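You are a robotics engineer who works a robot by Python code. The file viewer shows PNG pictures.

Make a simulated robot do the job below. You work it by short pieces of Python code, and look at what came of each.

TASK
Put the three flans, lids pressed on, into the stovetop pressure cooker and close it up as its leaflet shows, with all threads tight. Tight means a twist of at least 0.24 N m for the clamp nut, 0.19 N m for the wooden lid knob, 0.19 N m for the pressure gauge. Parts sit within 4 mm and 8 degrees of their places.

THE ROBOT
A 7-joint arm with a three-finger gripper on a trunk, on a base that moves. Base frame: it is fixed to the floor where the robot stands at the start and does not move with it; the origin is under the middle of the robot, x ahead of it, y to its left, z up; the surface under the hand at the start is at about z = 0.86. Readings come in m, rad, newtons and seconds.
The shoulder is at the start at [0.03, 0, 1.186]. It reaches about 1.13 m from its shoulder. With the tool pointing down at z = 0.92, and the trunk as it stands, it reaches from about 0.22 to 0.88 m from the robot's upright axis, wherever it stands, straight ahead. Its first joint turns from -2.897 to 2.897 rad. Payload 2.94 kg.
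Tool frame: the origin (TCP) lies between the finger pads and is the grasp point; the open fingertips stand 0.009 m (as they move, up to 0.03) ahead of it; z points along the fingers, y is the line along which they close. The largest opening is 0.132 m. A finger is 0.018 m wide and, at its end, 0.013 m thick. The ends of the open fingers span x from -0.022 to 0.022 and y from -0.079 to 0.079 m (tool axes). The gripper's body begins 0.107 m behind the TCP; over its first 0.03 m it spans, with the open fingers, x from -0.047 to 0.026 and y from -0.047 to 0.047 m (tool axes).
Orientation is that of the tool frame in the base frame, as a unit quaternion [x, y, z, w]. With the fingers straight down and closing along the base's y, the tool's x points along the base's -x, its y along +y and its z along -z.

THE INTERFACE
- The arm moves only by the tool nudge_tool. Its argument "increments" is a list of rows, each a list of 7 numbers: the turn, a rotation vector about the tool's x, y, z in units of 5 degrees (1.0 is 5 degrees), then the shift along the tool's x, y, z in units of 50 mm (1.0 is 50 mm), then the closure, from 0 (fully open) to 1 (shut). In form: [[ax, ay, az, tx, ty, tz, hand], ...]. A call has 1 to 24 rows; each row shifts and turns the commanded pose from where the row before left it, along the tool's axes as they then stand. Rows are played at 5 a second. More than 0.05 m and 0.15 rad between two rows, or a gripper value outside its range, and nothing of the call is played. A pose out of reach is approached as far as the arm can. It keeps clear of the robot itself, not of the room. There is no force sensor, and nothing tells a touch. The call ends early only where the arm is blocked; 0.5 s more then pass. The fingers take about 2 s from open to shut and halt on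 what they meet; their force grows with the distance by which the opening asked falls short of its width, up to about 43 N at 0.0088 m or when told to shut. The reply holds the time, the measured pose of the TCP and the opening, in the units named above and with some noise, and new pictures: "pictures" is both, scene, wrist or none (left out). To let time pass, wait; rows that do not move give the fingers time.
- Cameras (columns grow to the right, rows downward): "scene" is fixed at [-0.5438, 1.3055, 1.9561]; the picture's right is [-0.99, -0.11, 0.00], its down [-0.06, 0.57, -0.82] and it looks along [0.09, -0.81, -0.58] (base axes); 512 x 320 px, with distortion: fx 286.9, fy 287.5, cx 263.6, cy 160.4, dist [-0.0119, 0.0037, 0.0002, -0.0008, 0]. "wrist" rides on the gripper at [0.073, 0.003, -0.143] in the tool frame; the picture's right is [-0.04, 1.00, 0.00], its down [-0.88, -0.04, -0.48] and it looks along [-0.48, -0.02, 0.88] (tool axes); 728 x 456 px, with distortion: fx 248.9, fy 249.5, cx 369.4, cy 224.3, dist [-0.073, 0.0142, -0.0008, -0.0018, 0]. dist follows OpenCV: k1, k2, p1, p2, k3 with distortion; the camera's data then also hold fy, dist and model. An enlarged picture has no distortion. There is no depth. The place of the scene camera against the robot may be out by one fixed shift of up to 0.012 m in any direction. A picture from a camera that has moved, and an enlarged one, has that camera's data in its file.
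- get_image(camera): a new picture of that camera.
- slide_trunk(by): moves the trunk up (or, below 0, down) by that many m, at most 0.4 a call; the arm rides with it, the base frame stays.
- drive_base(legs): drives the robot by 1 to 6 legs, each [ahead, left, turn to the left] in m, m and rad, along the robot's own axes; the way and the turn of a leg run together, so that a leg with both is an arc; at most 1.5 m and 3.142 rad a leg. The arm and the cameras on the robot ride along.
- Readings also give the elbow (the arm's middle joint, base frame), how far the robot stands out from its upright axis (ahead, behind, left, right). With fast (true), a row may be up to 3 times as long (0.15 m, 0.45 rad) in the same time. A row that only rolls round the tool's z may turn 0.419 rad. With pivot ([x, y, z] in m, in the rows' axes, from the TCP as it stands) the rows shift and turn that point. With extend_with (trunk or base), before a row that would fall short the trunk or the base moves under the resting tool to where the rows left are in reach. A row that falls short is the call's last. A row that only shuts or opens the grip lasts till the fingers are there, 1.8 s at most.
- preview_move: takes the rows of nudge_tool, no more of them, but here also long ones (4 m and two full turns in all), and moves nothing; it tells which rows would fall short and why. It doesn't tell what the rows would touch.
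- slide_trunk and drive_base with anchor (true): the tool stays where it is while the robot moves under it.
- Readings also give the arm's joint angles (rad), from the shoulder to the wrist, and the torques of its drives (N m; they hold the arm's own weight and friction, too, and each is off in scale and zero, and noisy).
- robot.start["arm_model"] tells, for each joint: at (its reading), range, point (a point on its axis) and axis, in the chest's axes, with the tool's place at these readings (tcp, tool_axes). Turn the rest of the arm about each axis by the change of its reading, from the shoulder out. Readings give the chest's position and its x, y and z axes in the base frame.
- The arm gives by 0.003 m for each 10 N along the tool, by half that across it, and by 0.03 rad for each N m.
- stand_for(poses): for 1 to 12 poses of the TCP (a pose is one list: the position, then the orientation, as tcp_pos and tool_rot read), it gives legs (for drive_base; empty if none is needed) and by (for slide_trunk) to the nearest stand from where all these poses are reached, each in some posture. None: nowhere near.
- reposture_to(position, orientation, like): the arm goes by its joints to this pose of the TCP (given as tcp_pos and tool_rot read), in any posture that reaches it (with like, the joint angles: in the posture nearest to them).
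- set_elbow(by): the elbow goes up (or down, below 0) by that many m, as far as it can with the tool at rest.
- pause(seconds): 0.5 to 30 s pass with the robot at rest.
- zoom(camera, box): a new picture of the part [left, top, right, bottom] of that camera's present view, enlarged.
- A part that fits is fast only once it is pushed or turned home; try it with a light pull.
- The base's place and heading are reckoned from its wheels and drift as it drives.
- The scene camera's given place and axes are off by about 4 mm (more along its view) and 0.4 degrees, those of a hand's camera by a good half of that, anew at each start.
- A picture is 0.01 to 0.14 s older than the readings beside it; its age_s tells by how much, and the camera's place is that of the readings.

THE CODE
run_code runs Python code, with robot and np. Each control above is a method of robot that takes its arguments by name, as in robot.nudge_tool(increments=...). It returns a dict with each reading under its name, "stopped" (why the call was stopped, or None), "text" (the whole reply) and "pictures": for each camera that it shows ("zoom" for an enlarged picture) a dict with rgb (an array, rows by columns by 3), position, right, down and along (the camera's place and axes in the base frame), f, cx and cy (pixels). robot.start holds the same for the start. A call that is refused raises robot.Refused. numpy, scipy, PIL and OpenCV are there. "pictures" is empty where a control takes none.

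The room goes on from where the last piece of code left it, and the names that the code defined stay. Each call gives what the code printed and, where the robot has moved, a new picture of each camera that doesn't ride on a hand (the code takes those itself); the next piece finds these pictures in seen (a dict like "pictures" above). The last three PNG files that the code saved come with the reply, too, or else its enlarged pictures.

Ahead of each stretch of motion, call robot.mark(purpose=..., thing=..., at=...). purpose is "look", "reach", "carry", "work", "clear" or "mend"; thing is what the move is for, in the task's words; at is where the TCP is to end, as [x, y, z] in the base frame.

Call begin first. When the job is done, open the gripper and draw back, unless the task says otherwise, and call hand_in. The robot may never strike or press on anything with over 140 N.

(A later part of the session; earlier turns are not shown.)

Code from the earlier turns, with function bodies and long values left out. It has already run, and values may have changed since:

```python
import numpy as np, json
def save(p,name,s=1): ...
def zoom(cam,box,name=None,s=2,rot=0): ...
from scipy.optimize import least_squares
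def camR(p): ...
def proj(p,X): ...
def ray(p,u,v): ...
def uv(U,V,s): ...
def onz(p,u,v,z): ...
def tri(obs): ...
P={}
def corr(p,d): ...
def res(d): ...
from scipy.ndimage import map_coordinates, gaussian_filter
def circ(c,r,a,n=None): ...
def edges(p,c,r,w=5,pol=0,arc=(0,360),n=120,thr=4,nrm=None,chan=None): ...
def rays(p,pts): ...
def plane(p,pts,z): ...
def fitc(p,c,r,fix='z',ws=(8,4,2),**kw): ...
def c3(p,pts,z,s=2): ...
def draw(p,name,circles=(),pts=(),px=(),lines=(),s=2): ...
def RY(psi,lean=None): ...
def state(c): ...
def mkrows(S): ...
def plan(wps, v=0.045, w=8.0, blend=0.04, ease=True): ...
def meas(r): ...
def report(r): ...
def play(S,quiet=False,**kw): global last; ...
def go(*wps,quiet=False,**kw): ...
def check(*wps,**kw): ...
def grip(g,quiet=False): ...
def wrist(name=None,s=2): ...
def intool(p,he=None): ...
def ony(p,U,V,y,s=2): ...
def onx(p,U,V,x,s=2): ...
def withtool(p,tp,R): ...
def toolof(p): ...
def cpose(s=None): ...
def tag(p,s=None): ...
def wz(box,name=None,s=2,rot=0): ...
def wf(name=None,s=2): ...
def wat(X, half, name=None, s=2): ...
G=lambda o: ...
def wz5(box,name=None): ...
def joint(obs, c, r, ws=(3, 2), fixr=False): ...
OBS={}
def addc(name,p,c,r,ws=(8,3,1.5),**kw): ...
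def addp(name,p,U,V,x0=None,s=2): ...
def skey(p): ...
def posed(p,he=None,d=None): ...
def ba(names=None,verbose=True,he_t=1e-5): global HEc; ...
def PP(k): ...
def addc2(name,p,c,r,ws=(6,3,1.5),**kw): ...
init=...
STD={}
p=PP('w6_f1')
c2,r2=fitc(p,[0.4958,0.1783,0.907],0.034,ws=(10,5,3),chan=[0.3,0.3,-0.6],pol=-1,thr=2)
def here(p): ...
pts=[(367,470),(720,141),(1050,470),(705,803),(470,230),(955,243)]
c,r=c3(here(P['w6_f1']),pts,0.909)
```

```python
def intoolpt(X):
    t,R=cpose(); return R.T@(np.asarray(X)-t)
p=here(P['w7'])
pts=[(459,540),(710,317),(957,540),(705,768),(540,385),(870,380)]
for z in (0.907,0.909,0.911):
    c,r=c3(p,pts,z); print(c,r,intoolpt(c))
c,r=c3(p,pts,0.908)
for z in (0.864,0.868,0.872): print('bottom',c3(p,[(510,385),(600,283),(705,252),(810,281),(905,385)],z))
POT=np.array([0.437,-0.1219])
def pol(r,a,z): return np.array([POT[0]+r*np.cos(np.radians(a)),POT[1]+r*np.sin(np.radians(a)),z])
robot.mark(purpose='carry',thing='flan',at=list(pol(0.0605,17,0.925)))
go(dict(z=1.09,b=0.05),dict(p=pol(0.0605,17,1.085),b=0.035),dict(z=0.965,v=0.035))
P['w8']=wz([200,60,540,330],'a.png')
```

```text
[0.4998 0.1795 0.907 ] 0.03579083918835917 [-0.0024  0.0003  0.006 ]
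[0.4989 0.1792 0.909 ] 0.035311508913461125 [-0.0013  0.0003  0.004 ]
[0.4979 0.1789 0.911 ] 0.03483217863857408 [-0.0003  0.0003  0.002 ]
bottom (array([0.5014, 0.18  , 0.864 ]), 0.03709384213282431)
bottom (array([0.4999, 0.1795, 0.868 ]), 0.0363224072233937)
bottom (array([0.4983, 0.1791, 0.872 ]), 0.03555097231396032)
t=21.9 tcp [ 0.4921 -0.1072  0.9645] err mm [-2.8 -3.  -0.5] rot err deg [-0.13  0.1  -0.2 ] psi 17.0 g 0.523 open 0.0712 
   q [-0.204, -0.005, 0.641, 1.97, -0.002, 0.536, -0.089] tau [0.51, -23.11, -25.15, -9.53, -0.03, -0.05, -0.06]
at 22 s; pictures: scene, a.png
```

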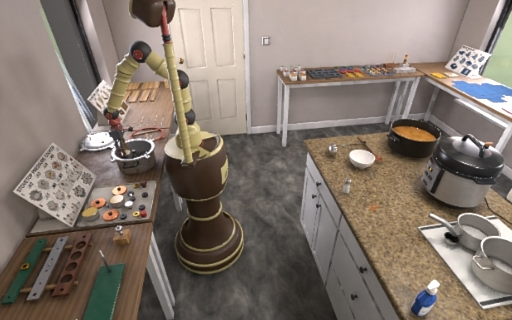

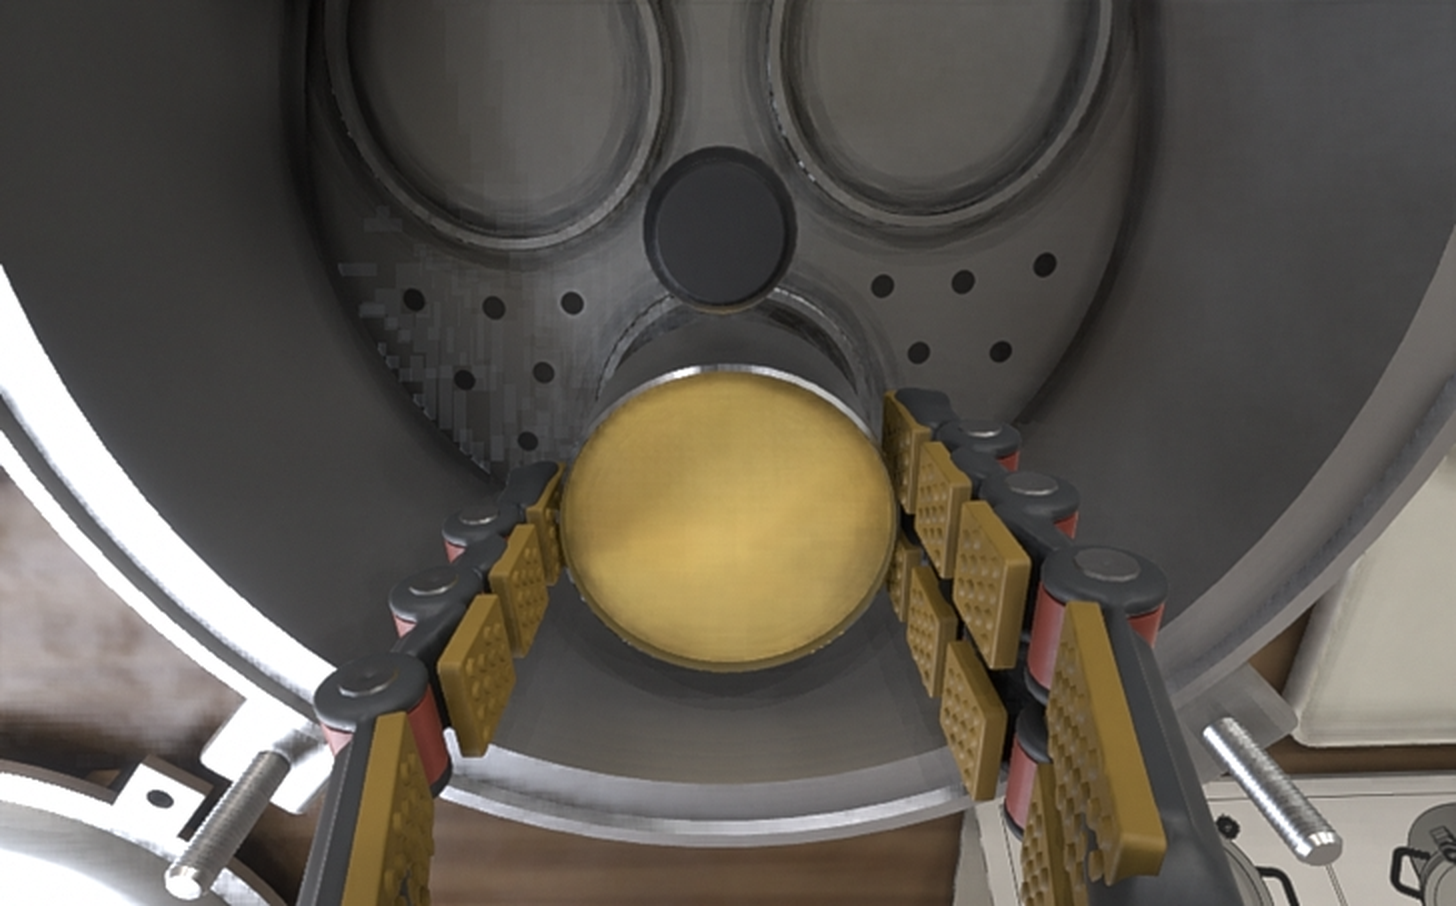

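```python
rc=OBS['rack0']['x0']
for i in range(14):
    d=OBS['dot%d'%i]['x0']-rc[:3]; print(round(np.hypot(*d[:2]),4),round((np.degrees(np.arctan2(d[1],d[0]))-19)%120,2),end=' | ')
print()
p=PP('w2_rack')
for z in (0.879,0.881):
  for pts in ([(343,470),(470,323),(649,490),(510,635),(380,365),(610,590)],[(713,330),(880,139),(1040,310),(870,493),(780,190),(985,445)]):
    c,r=c3(p,pts,z); d=c-rc[:3]; print(z,c,r,np.hypot(*d[:2]),np.degrees(np.arctan2(d[1],d[0])))
  for pts in ([(355,470),(470,336),(638,490),(510,623)],[(725,330),(880,154),(1027,310),(870,481)]):
    print('  inner',c3(p,pts,z))
def blob(p,U,V,s=2,rad=9):
    img=np.asarray(p['rgb']).astype(float).mean(2); u,v=uv(U,V,s)
    for _ in range(3):
        x0,y0=int(round(u)),int(round(v)); sub=img[y0-rad:y0+rad+1,x0-rad:x0+rad+1]
        lo=np.percentile(sub,4); hi=np.percentile(sub,70); w=np.clip((0.65*hi+0.35*lo-sub)/(0.3*(hi-lo)+1e-6),0,1)
        yy,xx=np.mgrid[-rad:rad+1,-rad:rad+1]; w=w*(xx**2+yy**2<=rad**2); u,v=x0+(w*xx).sum()/w.sum(),y0+(w*yy).sum()/w.sum()
    return u,v
p=here(P['w8'])
D8=[(413,299),(493,307),(571,302),(464,380),(543,372),(528,441),(882,286),(963,281),(1044,265),(918,352),(1000,351)]
X=plane(p,[blob(p,*d) for d in D8],0.8795)
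for x in X:
    d=x[:2]-POT; print(x,round(np.hypot(*d),4),round((np.degrees(np.arctan2(d[1],d[0]))-17)%120,2))
```

```text
0.09 44.15 | 0.09 60.13 | 0.09 76.12 | 0.0698 51.18 | 0.07 69.15 | 0.0502 59.98 | 0.0898 76.3 | 0.0698 69.29 | 0.0498 60.34 | 0.0898 60.26 | 0.0497 59.9 | 0.0699 50.86 | 0.07 68.92 | 0.0899 75.92 | 
0.879 [ 0.711 -0.155  0.879] 0.04045417787489991 0.06097565211638653 -100.94819038908005
0.879 [ 0.6769 -0.0543  0.879 ] 0.040468616604813115 0.06124869951467502 138.20088467579563
  inner (array([ 0.7109, -0.1547,  0.879 ]), 0.037389232961168924)
  inner (array([ 0.6764, -0.0548,  0.879 ]), 0.03751715737153109)
0.881 [ 0.7106 -0.1546  0.881 ] 0.0401965857757893 0.060653640353711895 -101.38809708042078
0.881 [ 0.6768 -0.0545  0.881 ] 0.04021093256705642 0.061226138791055804 138.47615030109984
  inner (array([ 0.7105, -0.1543,  0.881 ]), 0.03715115690801316)
  inner (array([ 0.6762, -0.055 ,  0.881 ]), 0.03727826675929618)
[ 0.4864 -0.197   0.8795] 0.0898 46.33
[ 0.4829 -0.175   0.8795] 0.0702 53.88
[ 0.4761 -0.1538  0.8795] 0.0505 63.79
[ 0.5058 -0.181   0.8795] 0.0907 62.33
[ 0.4978 -0.1589  0.8795] 0.0712 71.72
[ 0.5201 -0.1604  0.8795] 0.0916 78.13
[ 0.4501 -0.0711  0.8795] 0.0525 58.5
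[ 0.4435 -0.0498  0.8795] 0.0723 67.81
[ 0.4338 -0.0299  0.8795] 0.0921 75.01
[ 0.465  -0.0546  0.8795] 0.0729 50.37
[ 0.4588 -0.0318  0.8795] 0.0927 59.38
at 22 s; pictures: none, as the robot has not moved
```

```python
DOTS=np.array([[r*np.cos(np.radians(a+k)),r*np.sin(np.radians(a+k))] for k in (0,120,240) for r,a in ((.05,60),(.07,51),(.07,69),(.09,44),(.09,60),(.09,76))])
def rackpts(x,L=DOTS):
    c,s=np.cos(x[3]),np.sin(x[3]); return np.c_[L@np.array([[c,s],[-s,c]])+x[:2],np.full(len(L),x[2])]
def fitrack(p,picks,x0=None):
    x0=np.array([*POT,0.8795,np.radians(17)]) if x0 is None else x0
    q=np.array([blob(p,*d) for d in picks]); pr=proj(p,rackpts(x0)); idx=[int(np.argmin(np.linalg.norm(pr-a,axis=1))) for a in q]
    s=least_squares(lambda x:(proj(p,rackpts(x)[idx])-q).ravel(),x0,x_scale=0.001,loss='soft_l1',f_scale=0.3)
    print('rack',s.x[:3],'yaw',np.degrees(s.x[3]).round(2),'rms px',np.sqrt(np.mean(s.fun**2)).round(2)); return s.x
RINGS=np.array([[0.061*np.cos(a),0.061*np.sin(a)] for a in np.radians([0,120,240])])
x8=fitrack(p,D8); print(rackpts(x8,RINGS))
D5=[(692,262),(598,289),(519,344),(669,356),(595,390),(661,444),(1027,567),(957,603),(1012,647),(938,670),(978,717)]
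x5=fitrack(here(P['w5']),D5); print(rackpts(x5,RINGS))
def flan_in_hand(p,zt=0.0055,r=0.0358):
    t,R=cpose(p['s']); c=t+R@np.array([-0.001,0,zt])
    c1,r1=fitc(p,c,0.0347,ws=(6,3,2),chan=[0.3,0.3,-0.6],pol=-1,thr=2); return c1,r1
c1,r1=flan_in_hand(p); print(c1,r1,fitc.info,intoolpt(c1))
ring=rackpts(x8,RINGS)[0]
draw(p,'a.png',[(c1,0.0358),(c1-[0,0,0.041],0.0358),(ring+[0,0,0.006],0.0373),(ring+[0,0,0.006],0.0403)],pts=rackpts(x8))
```

```text
rack [ 0.4392 -0.12    0.8803] yaw 17.47 rms px 0.07
[[ 0.4974 -0.1017  0.8803]
 [ 0.3942 -0.0788  0.8803]
 [ 0.426  -0.1795  0.8803]]
rack [ 0.438  -0.1213  0.8792] yaw 17.22 rms px 0.08
[[ 0.4962 -0.1032  0.8792]
 [ 0.3932 -0.0799  0.8792]
 [ 0.4245 -0.1808  0.8792]]
[ 0.4971 -0.1036  0.9595] 0.03517137720375332 n=111/111 rms=0.15mm [-0.0024 -0.      0.0055]
at 22 s; pictures: a.png
```

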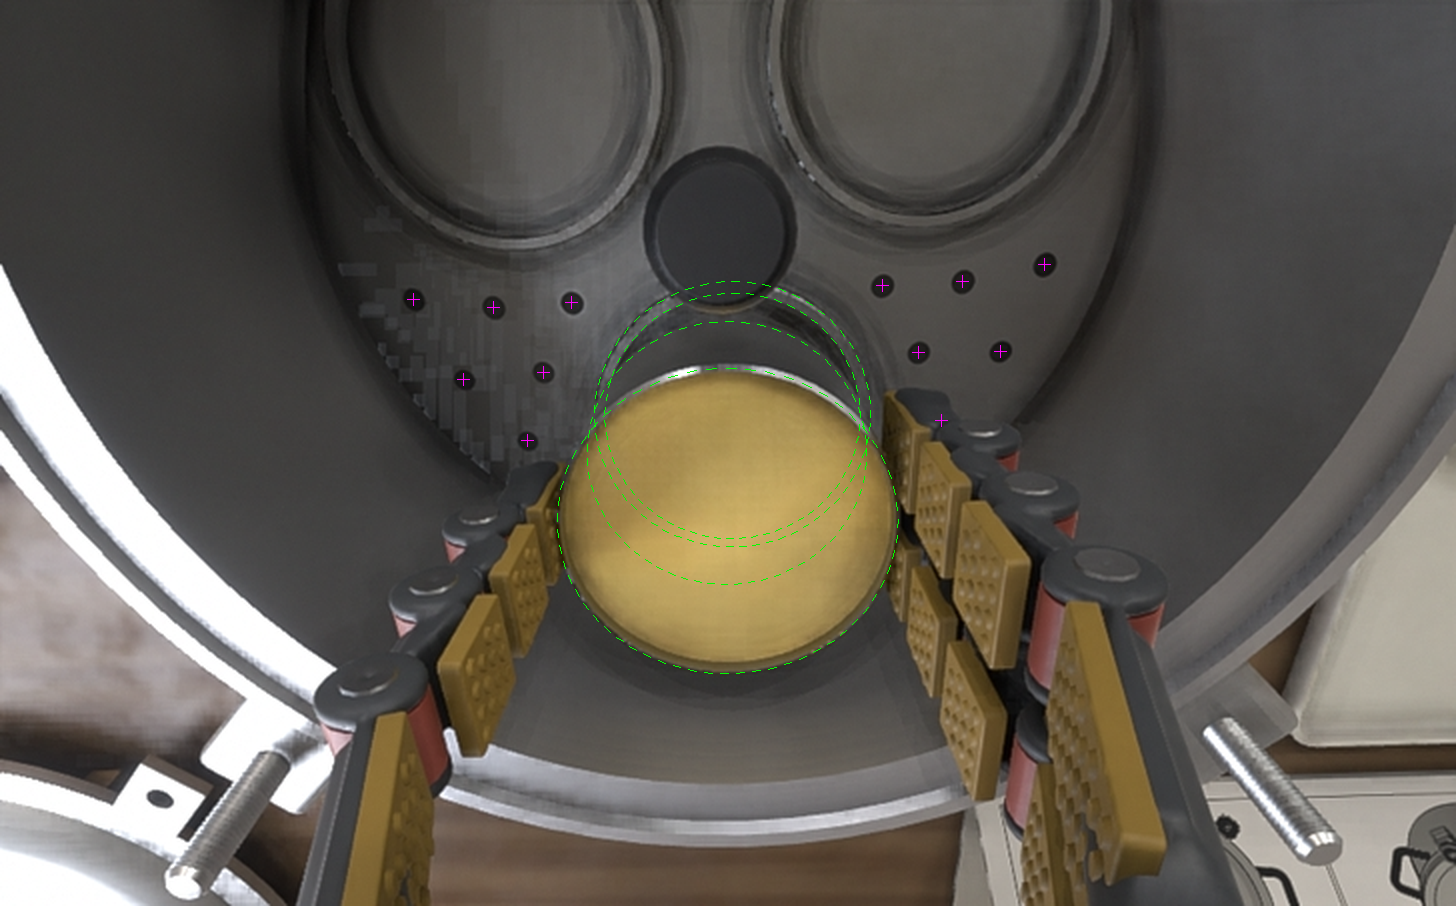

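```python
def autorack(p,x0,skip=None,rad=9):
    pr=proj(p,rackpts(x0)); H,Wd=p['rgb'].shape[:2]; img=np.asarray(p['rgb']).astype(float).mean(2); picks=[]
    for u,v in pr:
        if not(rad+6<u<Wd-rad-6 and rad+6<v<H-rad-6): continue
        try: a,b=blob(p,2*u+.5,2*v+.5,rad=rad)
        except Exception: continue
        if not np.isfinite(a) or np.hypot(a-u,b-v)>6: continue
        an=np.linspace(0,6.28,16,endpoint=False); ring=map_coordinates(img,[b+rad*np.sin(an),a+rad*np.cos(an)],order=1); cen=map_coordinates(img,[b+2*np.sin(an),a+2*np.cos(an)],order=1)
        if ring.min()>cen.max()+5 and ring.std()<0.3*(ring.mean()-cen.mean()): picks.append((2*a+.5,2*b+.5))
    print(len(picks),'dots',end=' '); return fitrack(p,picks,x0)
go(dict(dp=[0.0009,0.0018,0],z=0.9365),v=0.02)
P['w9']=wz([200,60,540,330]); p=here(P['w9'])
x9=autorack(p,x8); ring=rackpts(x9,RINGS)[0]; t,R=cpose(); fc=t+R@np.array([-0.0019,0.0003,0.005]); print(ring,fc,ring-fc)
draw(p,'a.png',[(fc,0.0356),(fc-[0,0,0.040],0.0356),(ring+[0,0,0.006],0.0373),(ring+[0,0,0.006],0.0403)],pts=rackpts(x9))
```

```text
t=22.6 tcp [ 0.4928 -0.1042  0.9364] err mm [-3.  -1.8 -0.1] rot err deg [-0.15  0.21 -0.09] psi 17.0 g 0.523 open 0.0712 
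   q [-0.211, 0.042, 0.672, 1.951, -0.002, 0.478, -0.08] tau [0.77, -25.12, -24.8, -8.37, 0.01, 0.05, -0.08]
11 dots rack [ 0.4383 -0.1215  0.8796] yaw 17.47 rms px 0.11
[ 0.4965 -0.1032  0.8796] [ 0.4975 -0.1016  0.9315] [-0.001  -0.0017 -0.0519]
at 23 s; pictures: scene, a.png
```

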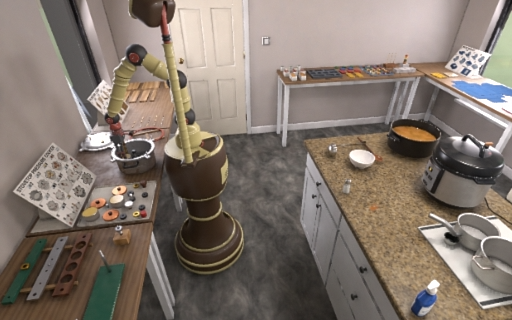

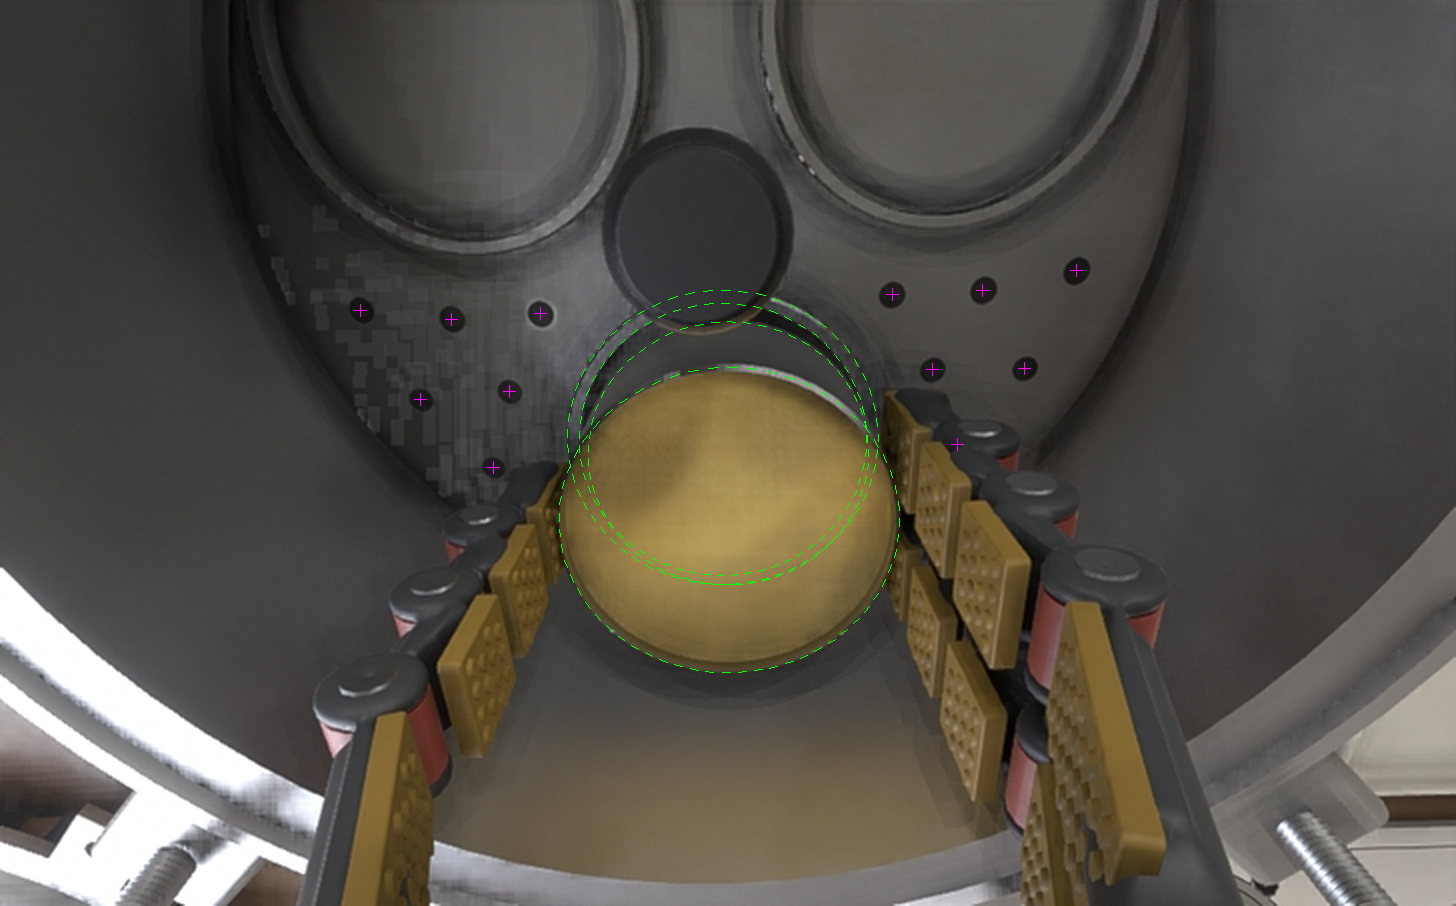

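```python
go(dict(dp=[-0.0008,-0.001,0],z=0.924),v=0.007)
P['w10']=wz([200,60,540,330]); p=here(P['w10'])
x10=autorack(p,x9); ring=rackpts(x10,RINGS)[0]; t,R=cpose(); fc=t+R@np.array([-0.0019,0.0003,0.005]); print(ring,fc,ring-fc)
draw(p,'a.png',[(fc,0.0356),(ring+[0,0,0.006],0.0403)],pts=rackpts(x10))
```

```text
t=23.3 tcp [ 0.4932 -0.1044  0.928 ] err mm [-1.8 -1.   4. ] rot err deg [-0.23 -0.03 -0.2 ] psi 17.0 g 0.523 open 0.0712 
   q [-0.209, 0.054, 0.686, 1.948, -0.005, 0.452, -0.079] tau [0.41, -21.07, -20.3, -6.68, -0.17, 0.08, 0.01]
9 dots rack [ 0.4384 -0.1209  0.8765] yaw 17.46 rms px 0.13
[ 0.4966 -0.1026  0.8765] [ 0.4967 -0.1026  0.919 ] [-0.      0.     -0.0425]
at 23 s; pictures: scene, a.png
```

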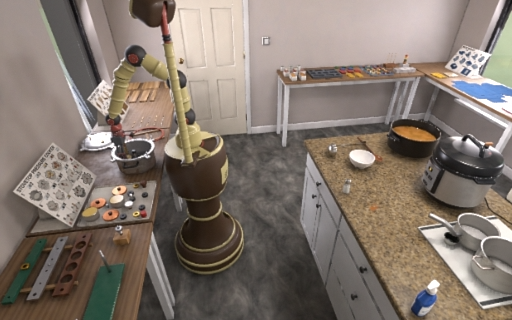

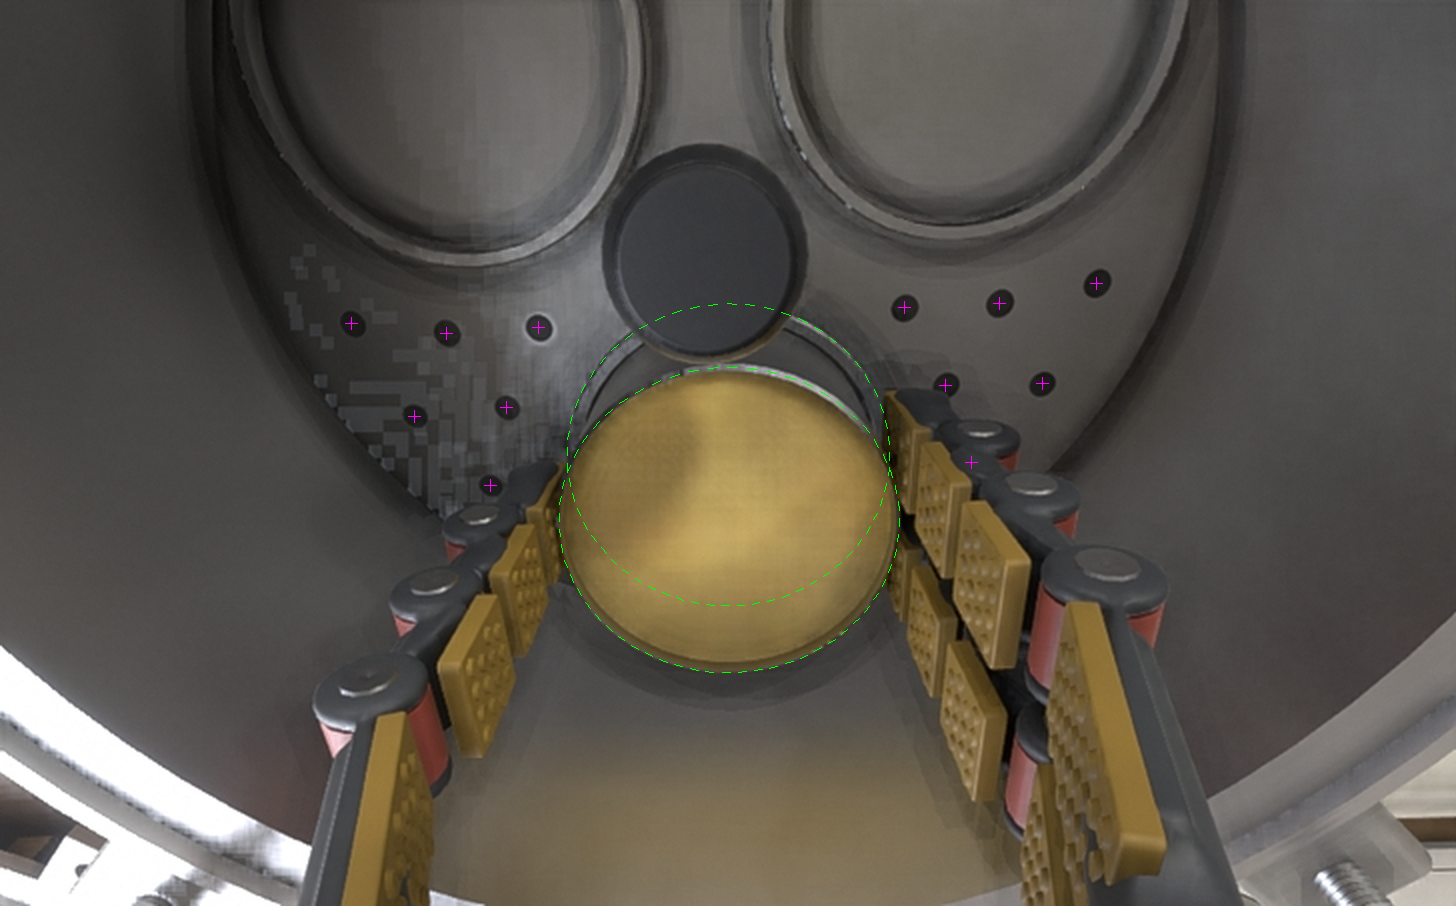

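```python
robot.mark(purpose='clear',thing='flan',at=[0.495,-0.104,1.07])
go(dict(z=0.927,g=G(0.082)),quiet=True); grip(G(0.082),quiet=True)
robot.mark(purpose='reach',thing='flan',at=[0.3635,0.253,0.913])
go(dict(z=0.96,v=0.03,b=0),dict(z=1.075,b=0.035),dict(p=[0.40,0.13,1.07],psi=5,g=G(0.088),b=0.07),dict(p=[0.3635,0.253,0.975],psi=0))
P['w11']=wf('w.png')
P['w11_f']=wz([320,130,425,235])
p=here(P['w11_f'])
def flanfit(p,c):
    c1,r1=fitc(p,c,0.0347,ws=(12,6,3,2),chan=[0.3,0.3,-0.6],pol=-1,thr=2); print('flan',c1,r1,fitc.info); return c1
c=flanfit(p,[0.3635,0.253,0.908]); draw(p,'a.png',[(c,0.0356)])
```

```text
t=27.8 tcp [0.362  0.251  0.9774] err mm [-1.5 -2.   2.4] rot err deg [-0.46  0.23  0.11] psi 0.0 g 0.333 open 0.0883 
   q [-1.014, 0.195, 0.559, 1.71, -0.002, 0.681, 1.014] tau [0.74, -29.22, -26.75, -10.77, 0.0, -0.09, -0.06]
flan [0.3652 0.2536 0.908 ] 0.03490974346496998 n=120/120 rms=0.08mm
at 28 s; pictures: scene, w.png, a.png
```

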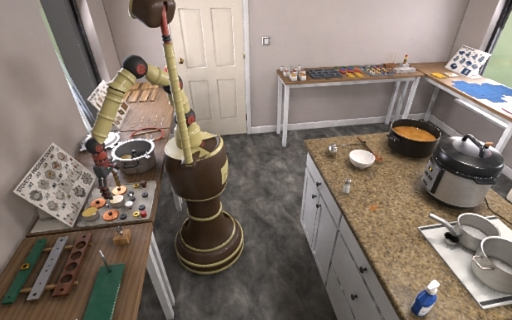

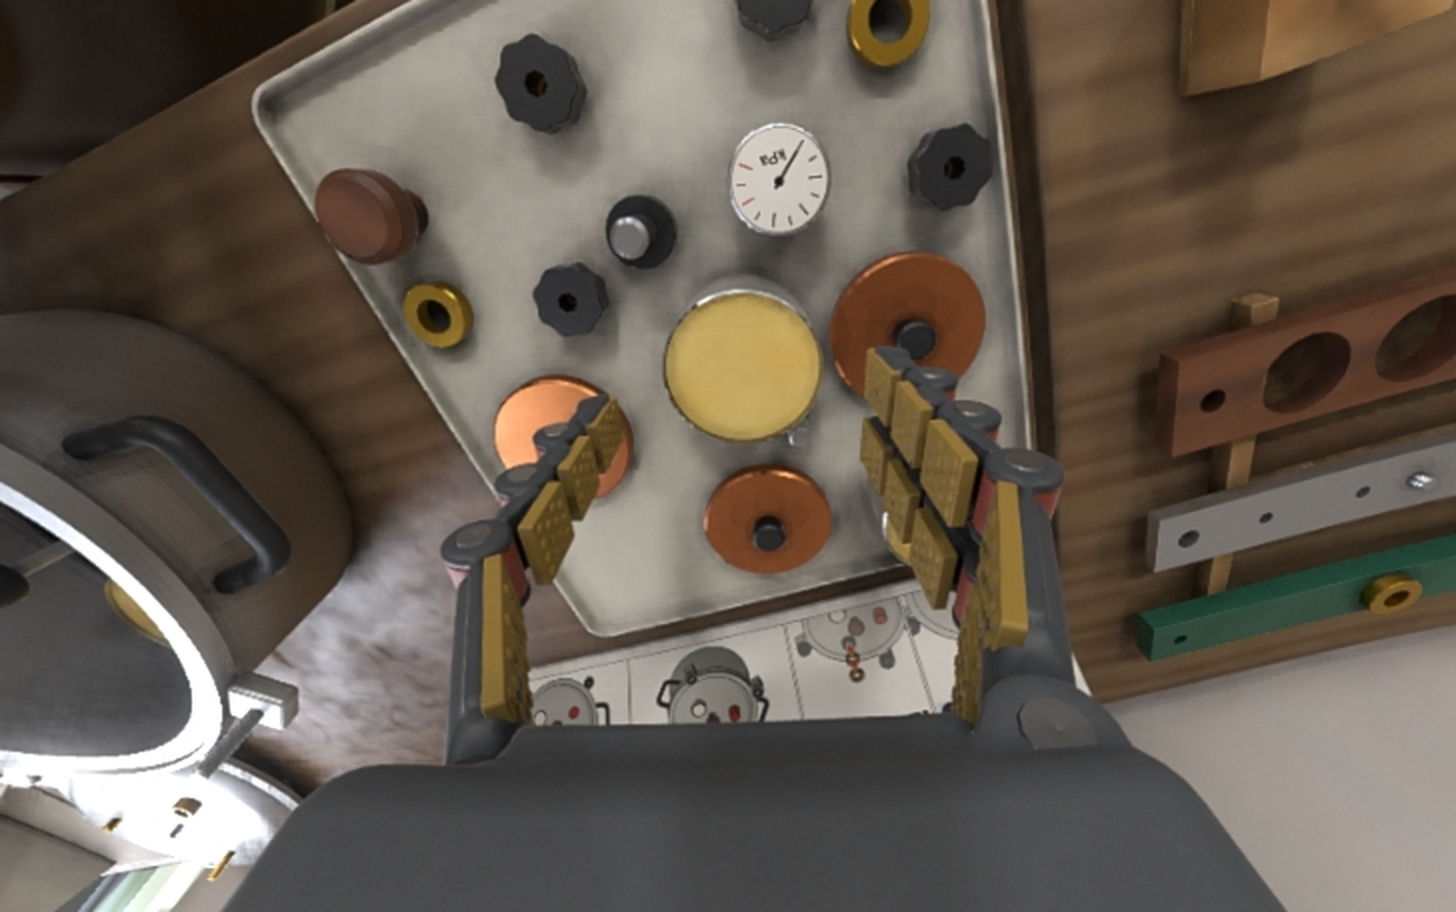

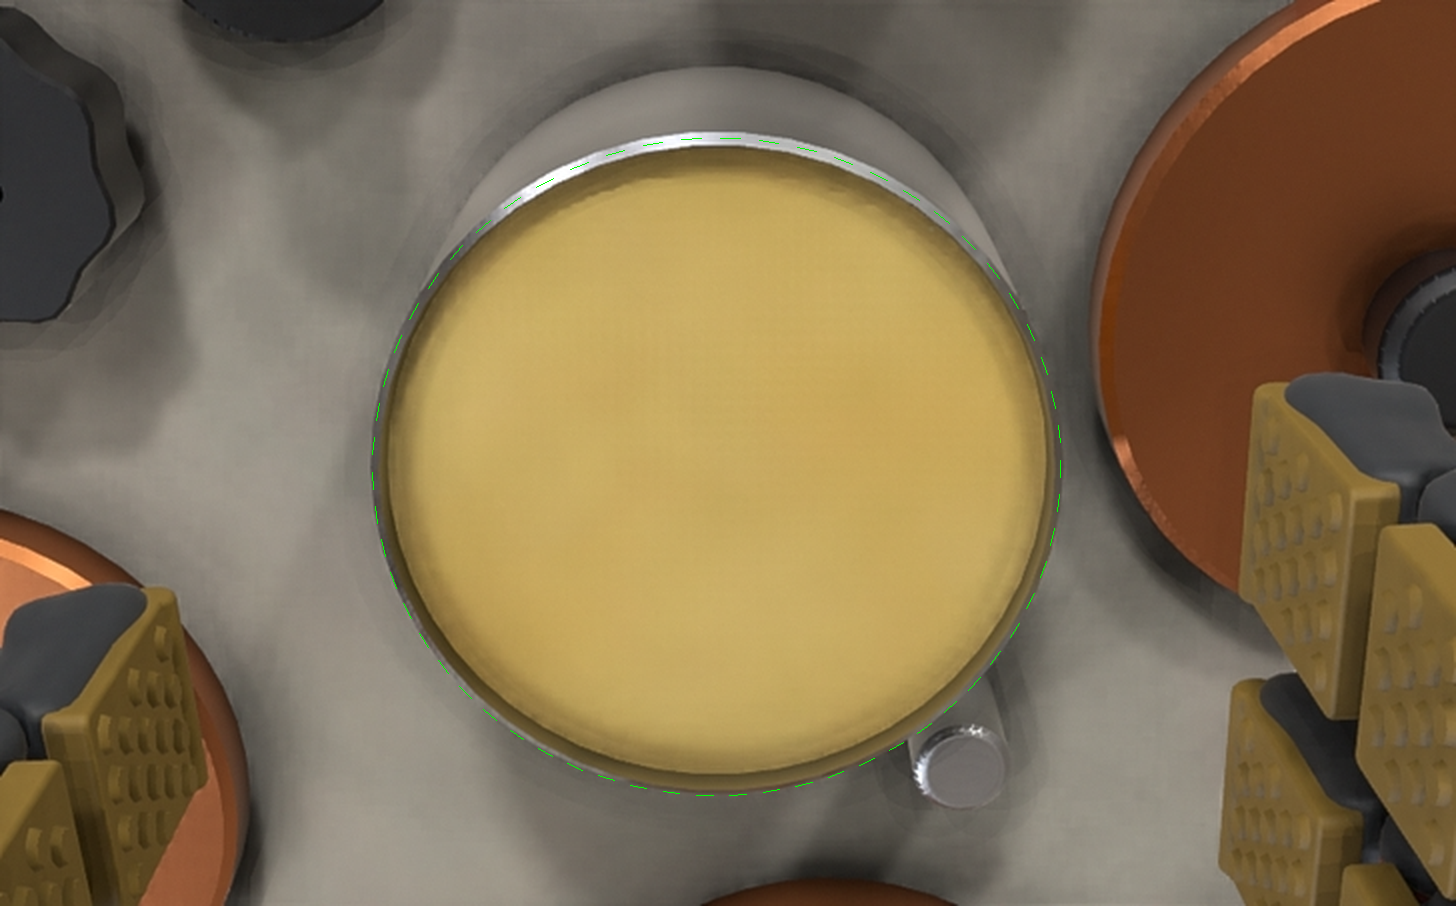

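```python
P['w11_a']=wz([140,0,360,190]); P['w11_b']=wz([340,0,520,200])
go(dict(p=[0.3648,0.2536,0.913],g=G(0.084)),v=0.03,quiet=True)
grip(G(0.063))
RK=np.array([0.4384,-0.1210,0.8795,np.radians(17.45)]); ringW=rackpts(RK,RINGS); print(ringW)
robot.mark(purpose='carry',thing='flan',at=[ringW[1][0],ringW[1][1],0.927])
go(dict(z=1.09,b=0.05),dict(p=[ringW[1][0],ringW[1][1],1.085],psi=-42.5,b=0.035),dict(z=0.97,v=0.035,b=0),dict(z=0.938,v=0.02))
P['w12']=wz([200,60,540,330]); p=here(P['w12'])
x=autorack(p,RK); ring=rackpts(x,RINGS)[1]
t,R=cpose(); fc=flanfit(p,t+R@np.array([-0.0019,0.0003,0.005])); print(intoolpt(fc)); fc=fc+R@np.array([0.0005,0,0]); print(ring,fc,ring-fc)
draw(p,'a.png',[(fc,0.0356),(ring+[0,0,0.006],0.0373),(ring+[0,0,0.006],0.0403)],pts=rackpts(x))
```

```text
t=30.6 tcp [0.3628 0.2522 0.9147] err mm [-2.  -1.4  1.7] rot err deg [-0.11  0.11  0.11] psi 0.0 g 0.523 open 0.0711 
   q [-1.012, 0.281, 0.614, 1.684, 0.003, 0.56, 1.009] tau [0.64, -29.15, -25.64, -9.25, -0.08, -0.12, -0.1]
[[ 0.4966 -0.1027  0.8795]
 [ 0.3935 -0.0797  0.8795]
 [ 0.4251 -0.1805  0.8795]]
t=34.5 tcp [ 0.3917 -0.0817  0.9378] err mm [-1.8 -2.  -0.2] rot err deg [-0.02  0.26  0.05] psi -42.5 g 0.523 open 0.0711 
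   q [-0.346, -0.157, 0.749, 2.152, 0.0, 0.398, 1.086] tau [0.24, -17.12, -22.25, -8.1, -0.08, -0.01, -0.04]
1 dots rack [ 0.4385 -0.1208  0.8794] yaw 17.45 rms px 0.0
flan [ 0.3944 -0.081   0.933 ] 0.03514733102989435 n=118/118 rms=0.14mm
[-0.0015 -0.0003  0.005 ]
[ 0.3936 -0.0796  0.8794] [ 0.394  -0.0807  0.933 ] [-0.0004  0.0011 -0.0536]
at 34 s; pictures: scene, a.png
```

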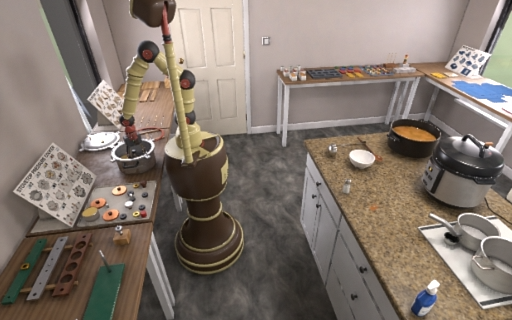

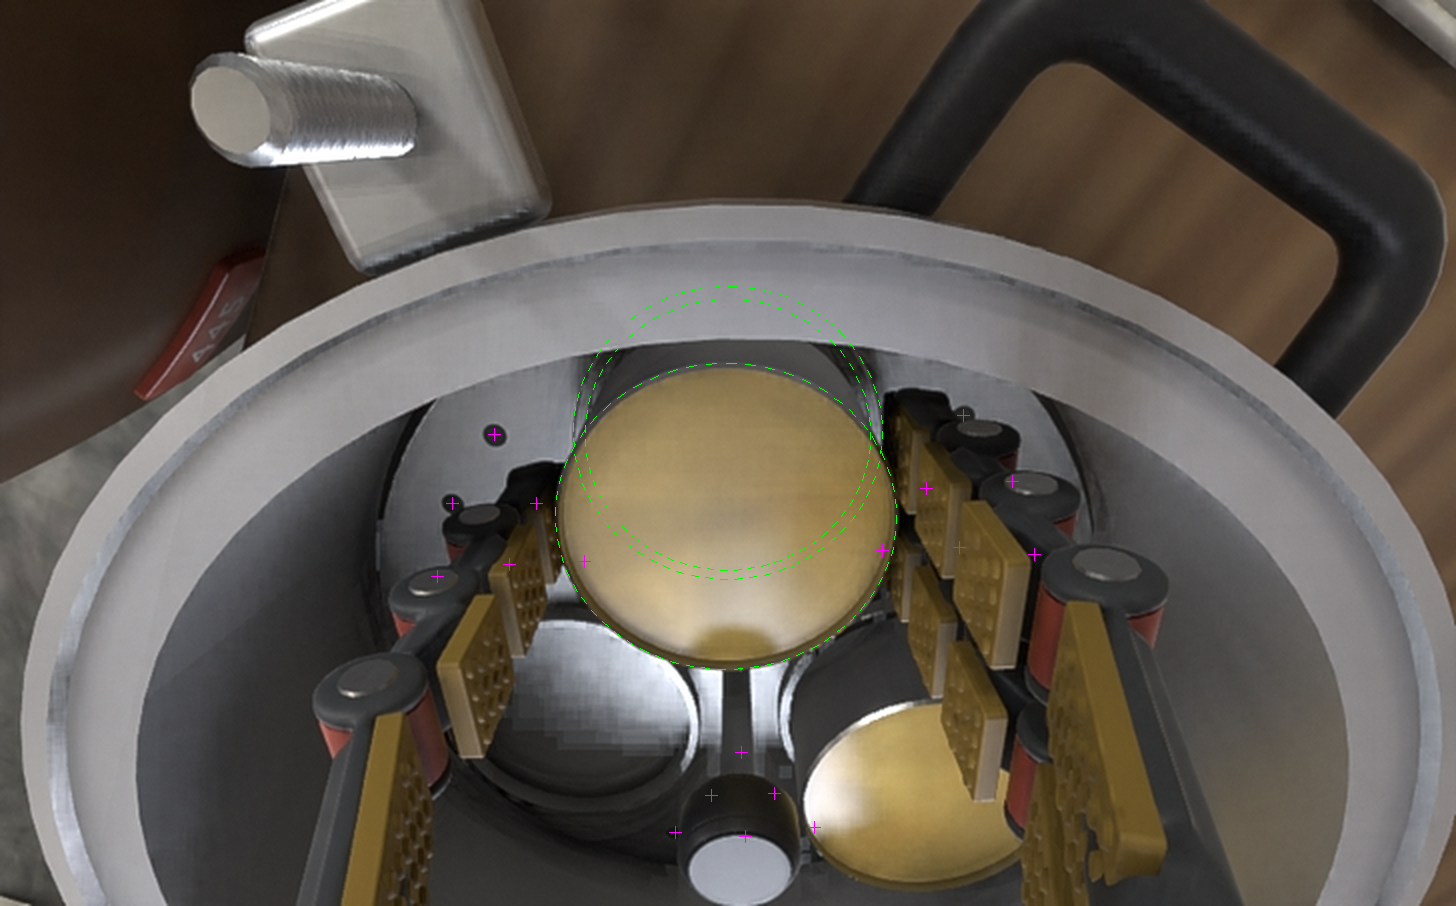

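```python
go(dict(dp=[-0.0002,0.0006,0],z=0.926),v=0.007)
P['w13']=wz([200,60,540,330]); p=here(P['w13'])
x=autorack(p,RK); ring=rackpts(x,RINGS)[1]
t,R=cpose(); fc=flanfit(p,t+R@np.array([-0.0019,0.0003,0.005])); print(intoolpt(fc)); fc=fc+R@np.array([0.0005,0,0]); print(ring,fc,ring-fc)
draw(p,'a.png',[(fc,0.0356),(ring+[0,0,0.006],0.0403)],pts=rackpts(x))
```

```text
t=35.4 tcp [ 0.3927 -0.0812  0.9272] err mm [-0.6 -2.1  1.2] rot err deg [0.04 0.11 0.05] psi -42.5 g 0.523 open 0.0711 
   q [-0.346, -0.136, 0.766, 2.14, 0.003, 0.37, 1.084] tau [-0.44, -17.2, -20.32, -6.26, 0.01, 0.12, -0.08]
1 dots rack [ 0.4371 -0.1208  0.8793] yaw 17.45 rms px 0.0
flan [ 0.3942 -0.0804  0.921 ] 0.03516151757068288 n=117/118 rms=0.13mm
[-0.0015 -0.0003  0.005 ]
[ 0.3922 -0.0795  0.8793] [ 0.3938 -0.0801  0.921 ] [-0.0016  0.0005 -0.0417]
at 35 s; pictures: scene, a.png
```

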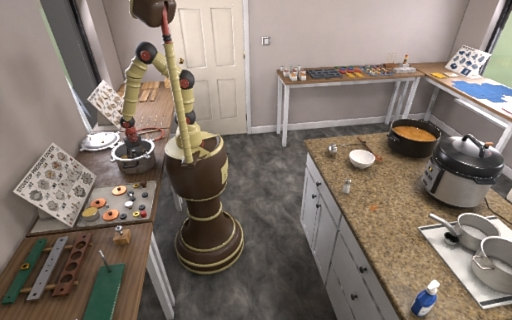

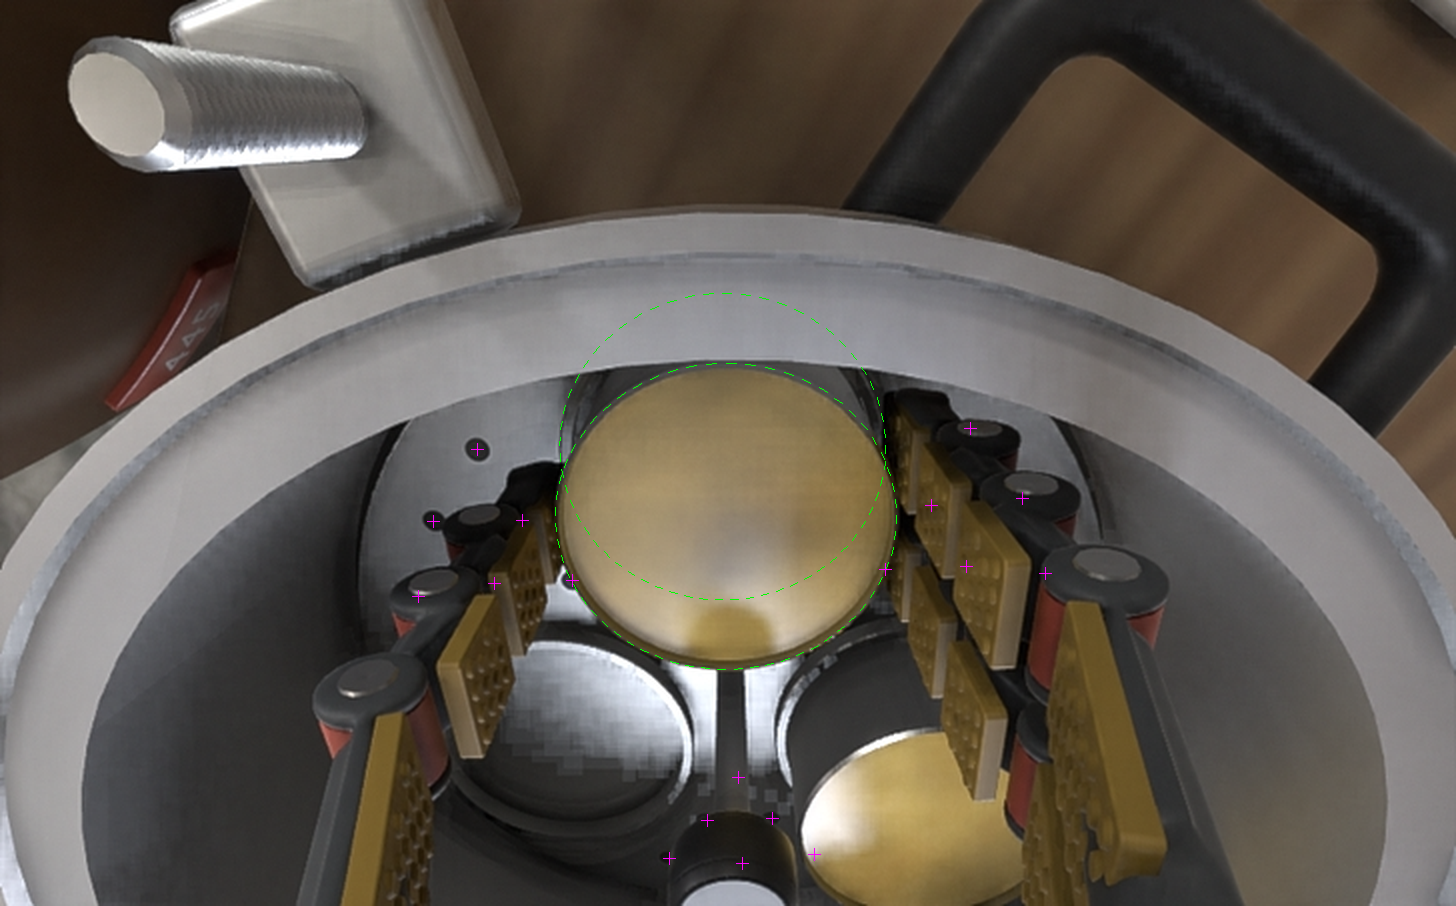

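```python
robot.mark(purpose='clear',thing='flan',at=[0.393,-0.079,1.07])
grip(G(0.082),quiet=True)
robot.mark(purpose='reach',thing='flan',at=[0.4478,0.3603,0.913])
go(dict(z=0.96,v=0.03,b=0),dict(z=1.075,b=0.035),dict(p=[0.425,0.17,1.07],g=G(0.088),b=0.08),dict(p=[0.4478,0.3603,0.975]))
P['w14']=wf('w.png')
P['w14_f']=wz([320,130,425,235])
p=here(P['w14_f'])
c=flanfit(p,[0.4478,0.3603,0.908]); draw(p,'a.png',[(c,0.0356)])
```

```text
t=40.1 tcp [0.4461 0.3596 0.9745] err mm [-1.7 -0.7 -0.5] rot err deg [-0.25 -0.02 -0.17] psi -42.5 g 0.333 open 0.0881 
   q [-0.993, 0.496, 0.443, 1.34, -0.003, 0.859, 1.74] tau [0.57, -38.72, -30.81, -12.29, -0.02, -0.14, -0.07]
flan [0.4506 0.3581 0.908 ] 0.03517229890291603 n=120/120 rms=0.06mm
at 40 s; pictures: scene, w.png, a.png
```

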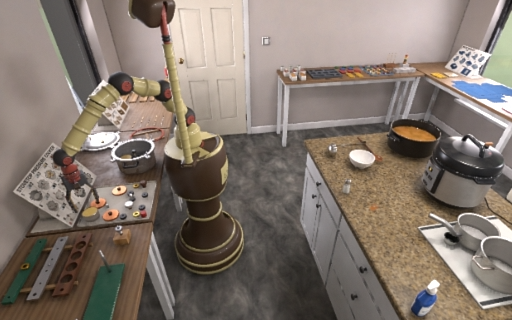

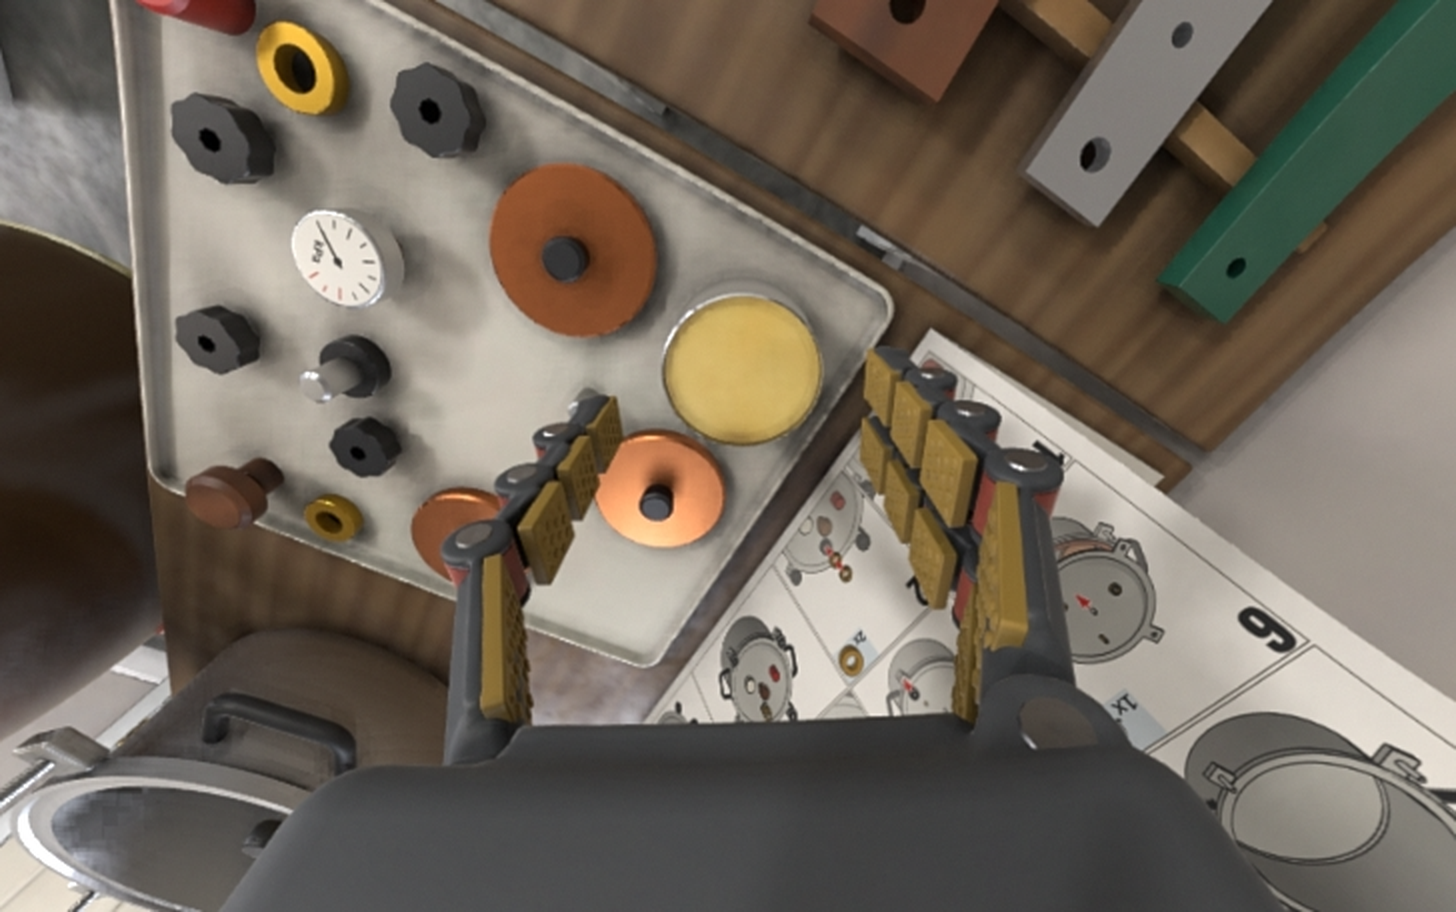

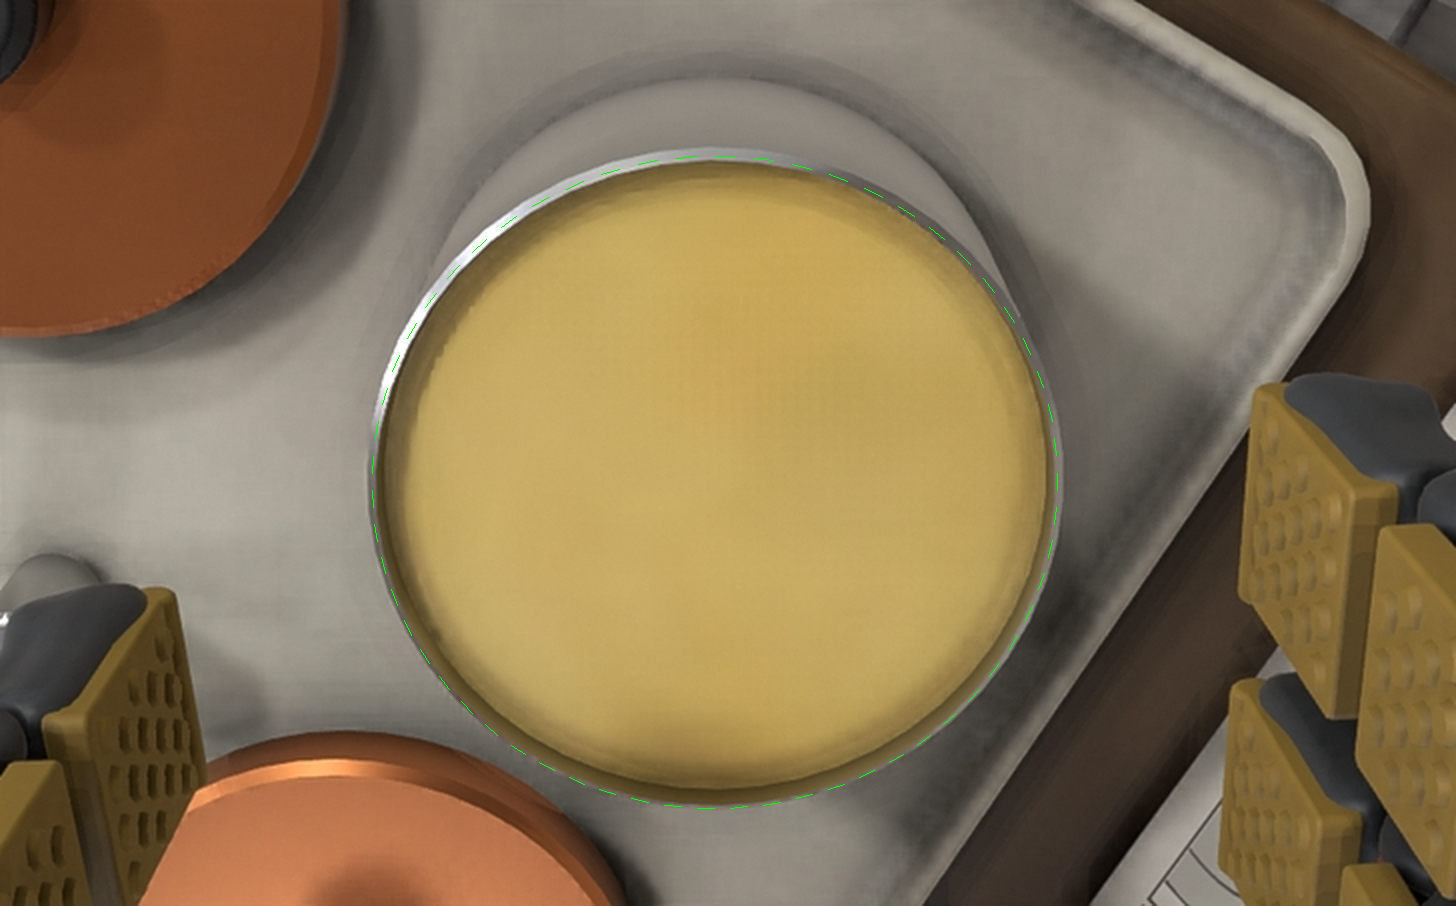

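```python
P['w14_a']=wz([60,0,260,150]); P['w14_b']=wz([70,135,260,285]); P['w14_c']=wz([235,70,375,280])
go(dict(p=[0.4500,0.3587,0.914],g=G(0.084)),v=0.03,quiet=True)
grip(G(0.063))
robot.mark(purpose='carry',thing='flan',at=[ringW[2][0],ringW[2][1],0.927])
tg=ringW[2][:2]+np.array([0.0003,0.001])
go(dict(z=1.09,b=0.05),dict(p=[*tg,1.085],psi=-102.5,b=0.035),dict(z=0.97,v=0.035,b=0),dict(z=0.938,v=0.02))
P['w15']=wz([200,60,540,330]); p=here(P['w15'])
x=autorack(p,RK); ring=rackpts(x,RINGS)[2]
t,R=cpose(); fc=flanfit(p,t+R@np.array([-0.0019,0.0003,0.0055])); print(intoolpt(fc)); fc=fc+R@np.array([0.0005,0,0]); print(ring,fc,ring-fc)
draw(p,'a.png',[(fc,0.0356),(ring+[0,0,0.006],0.0373),(ring+[0,0,0.006],0.0403)],pts=rackpts(x))
```

```text
t=42.4 tcp [0.4476 0.357  0.9136] err mm [-2.4 -1.7 -0.4] rot err deg [-0.13  0.3  -0.21] psi -42.5 g 0.523 open 0.0709 
   q [-0.986, 0.565, 0.482, 1.325, 0.005, 0.768, 1.726] tau [0.3, -38.4, -30.78, -11.77, -0.05, -0.09, -0.05]
t=47.3 tcp [ 0.4232 -0.1815  0.9401] err mm [-2.2 -2.   2.1] rot err deg [-0.13  0.34 -0.16] psi -102.5 g 0.523 open 0.0709 
   q [-0.03, -0.143, 0.756, 2.115, 0.0, 0.415, 1.82] tau [-0.2, -18.81, -22.87, -8.07, -0.14, -0.06, 0.0]
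10 dots rack [ 0.4372 -0.1215  0.8786] yaw 17.41 rms px 0.1
flan [ 0.4251 -0.18    0.9325] 0.035338789118860375 n=107/107 rms=0.14mm
[-0.0005 -0.0003  0.0055]
[ 0.4239 -0.181   0.8786] [ 0.4252 -0.1795  0.9325] [-0.0013 -0.0015 -0.0539]
at 47 s; pictures: scene, a.png
```

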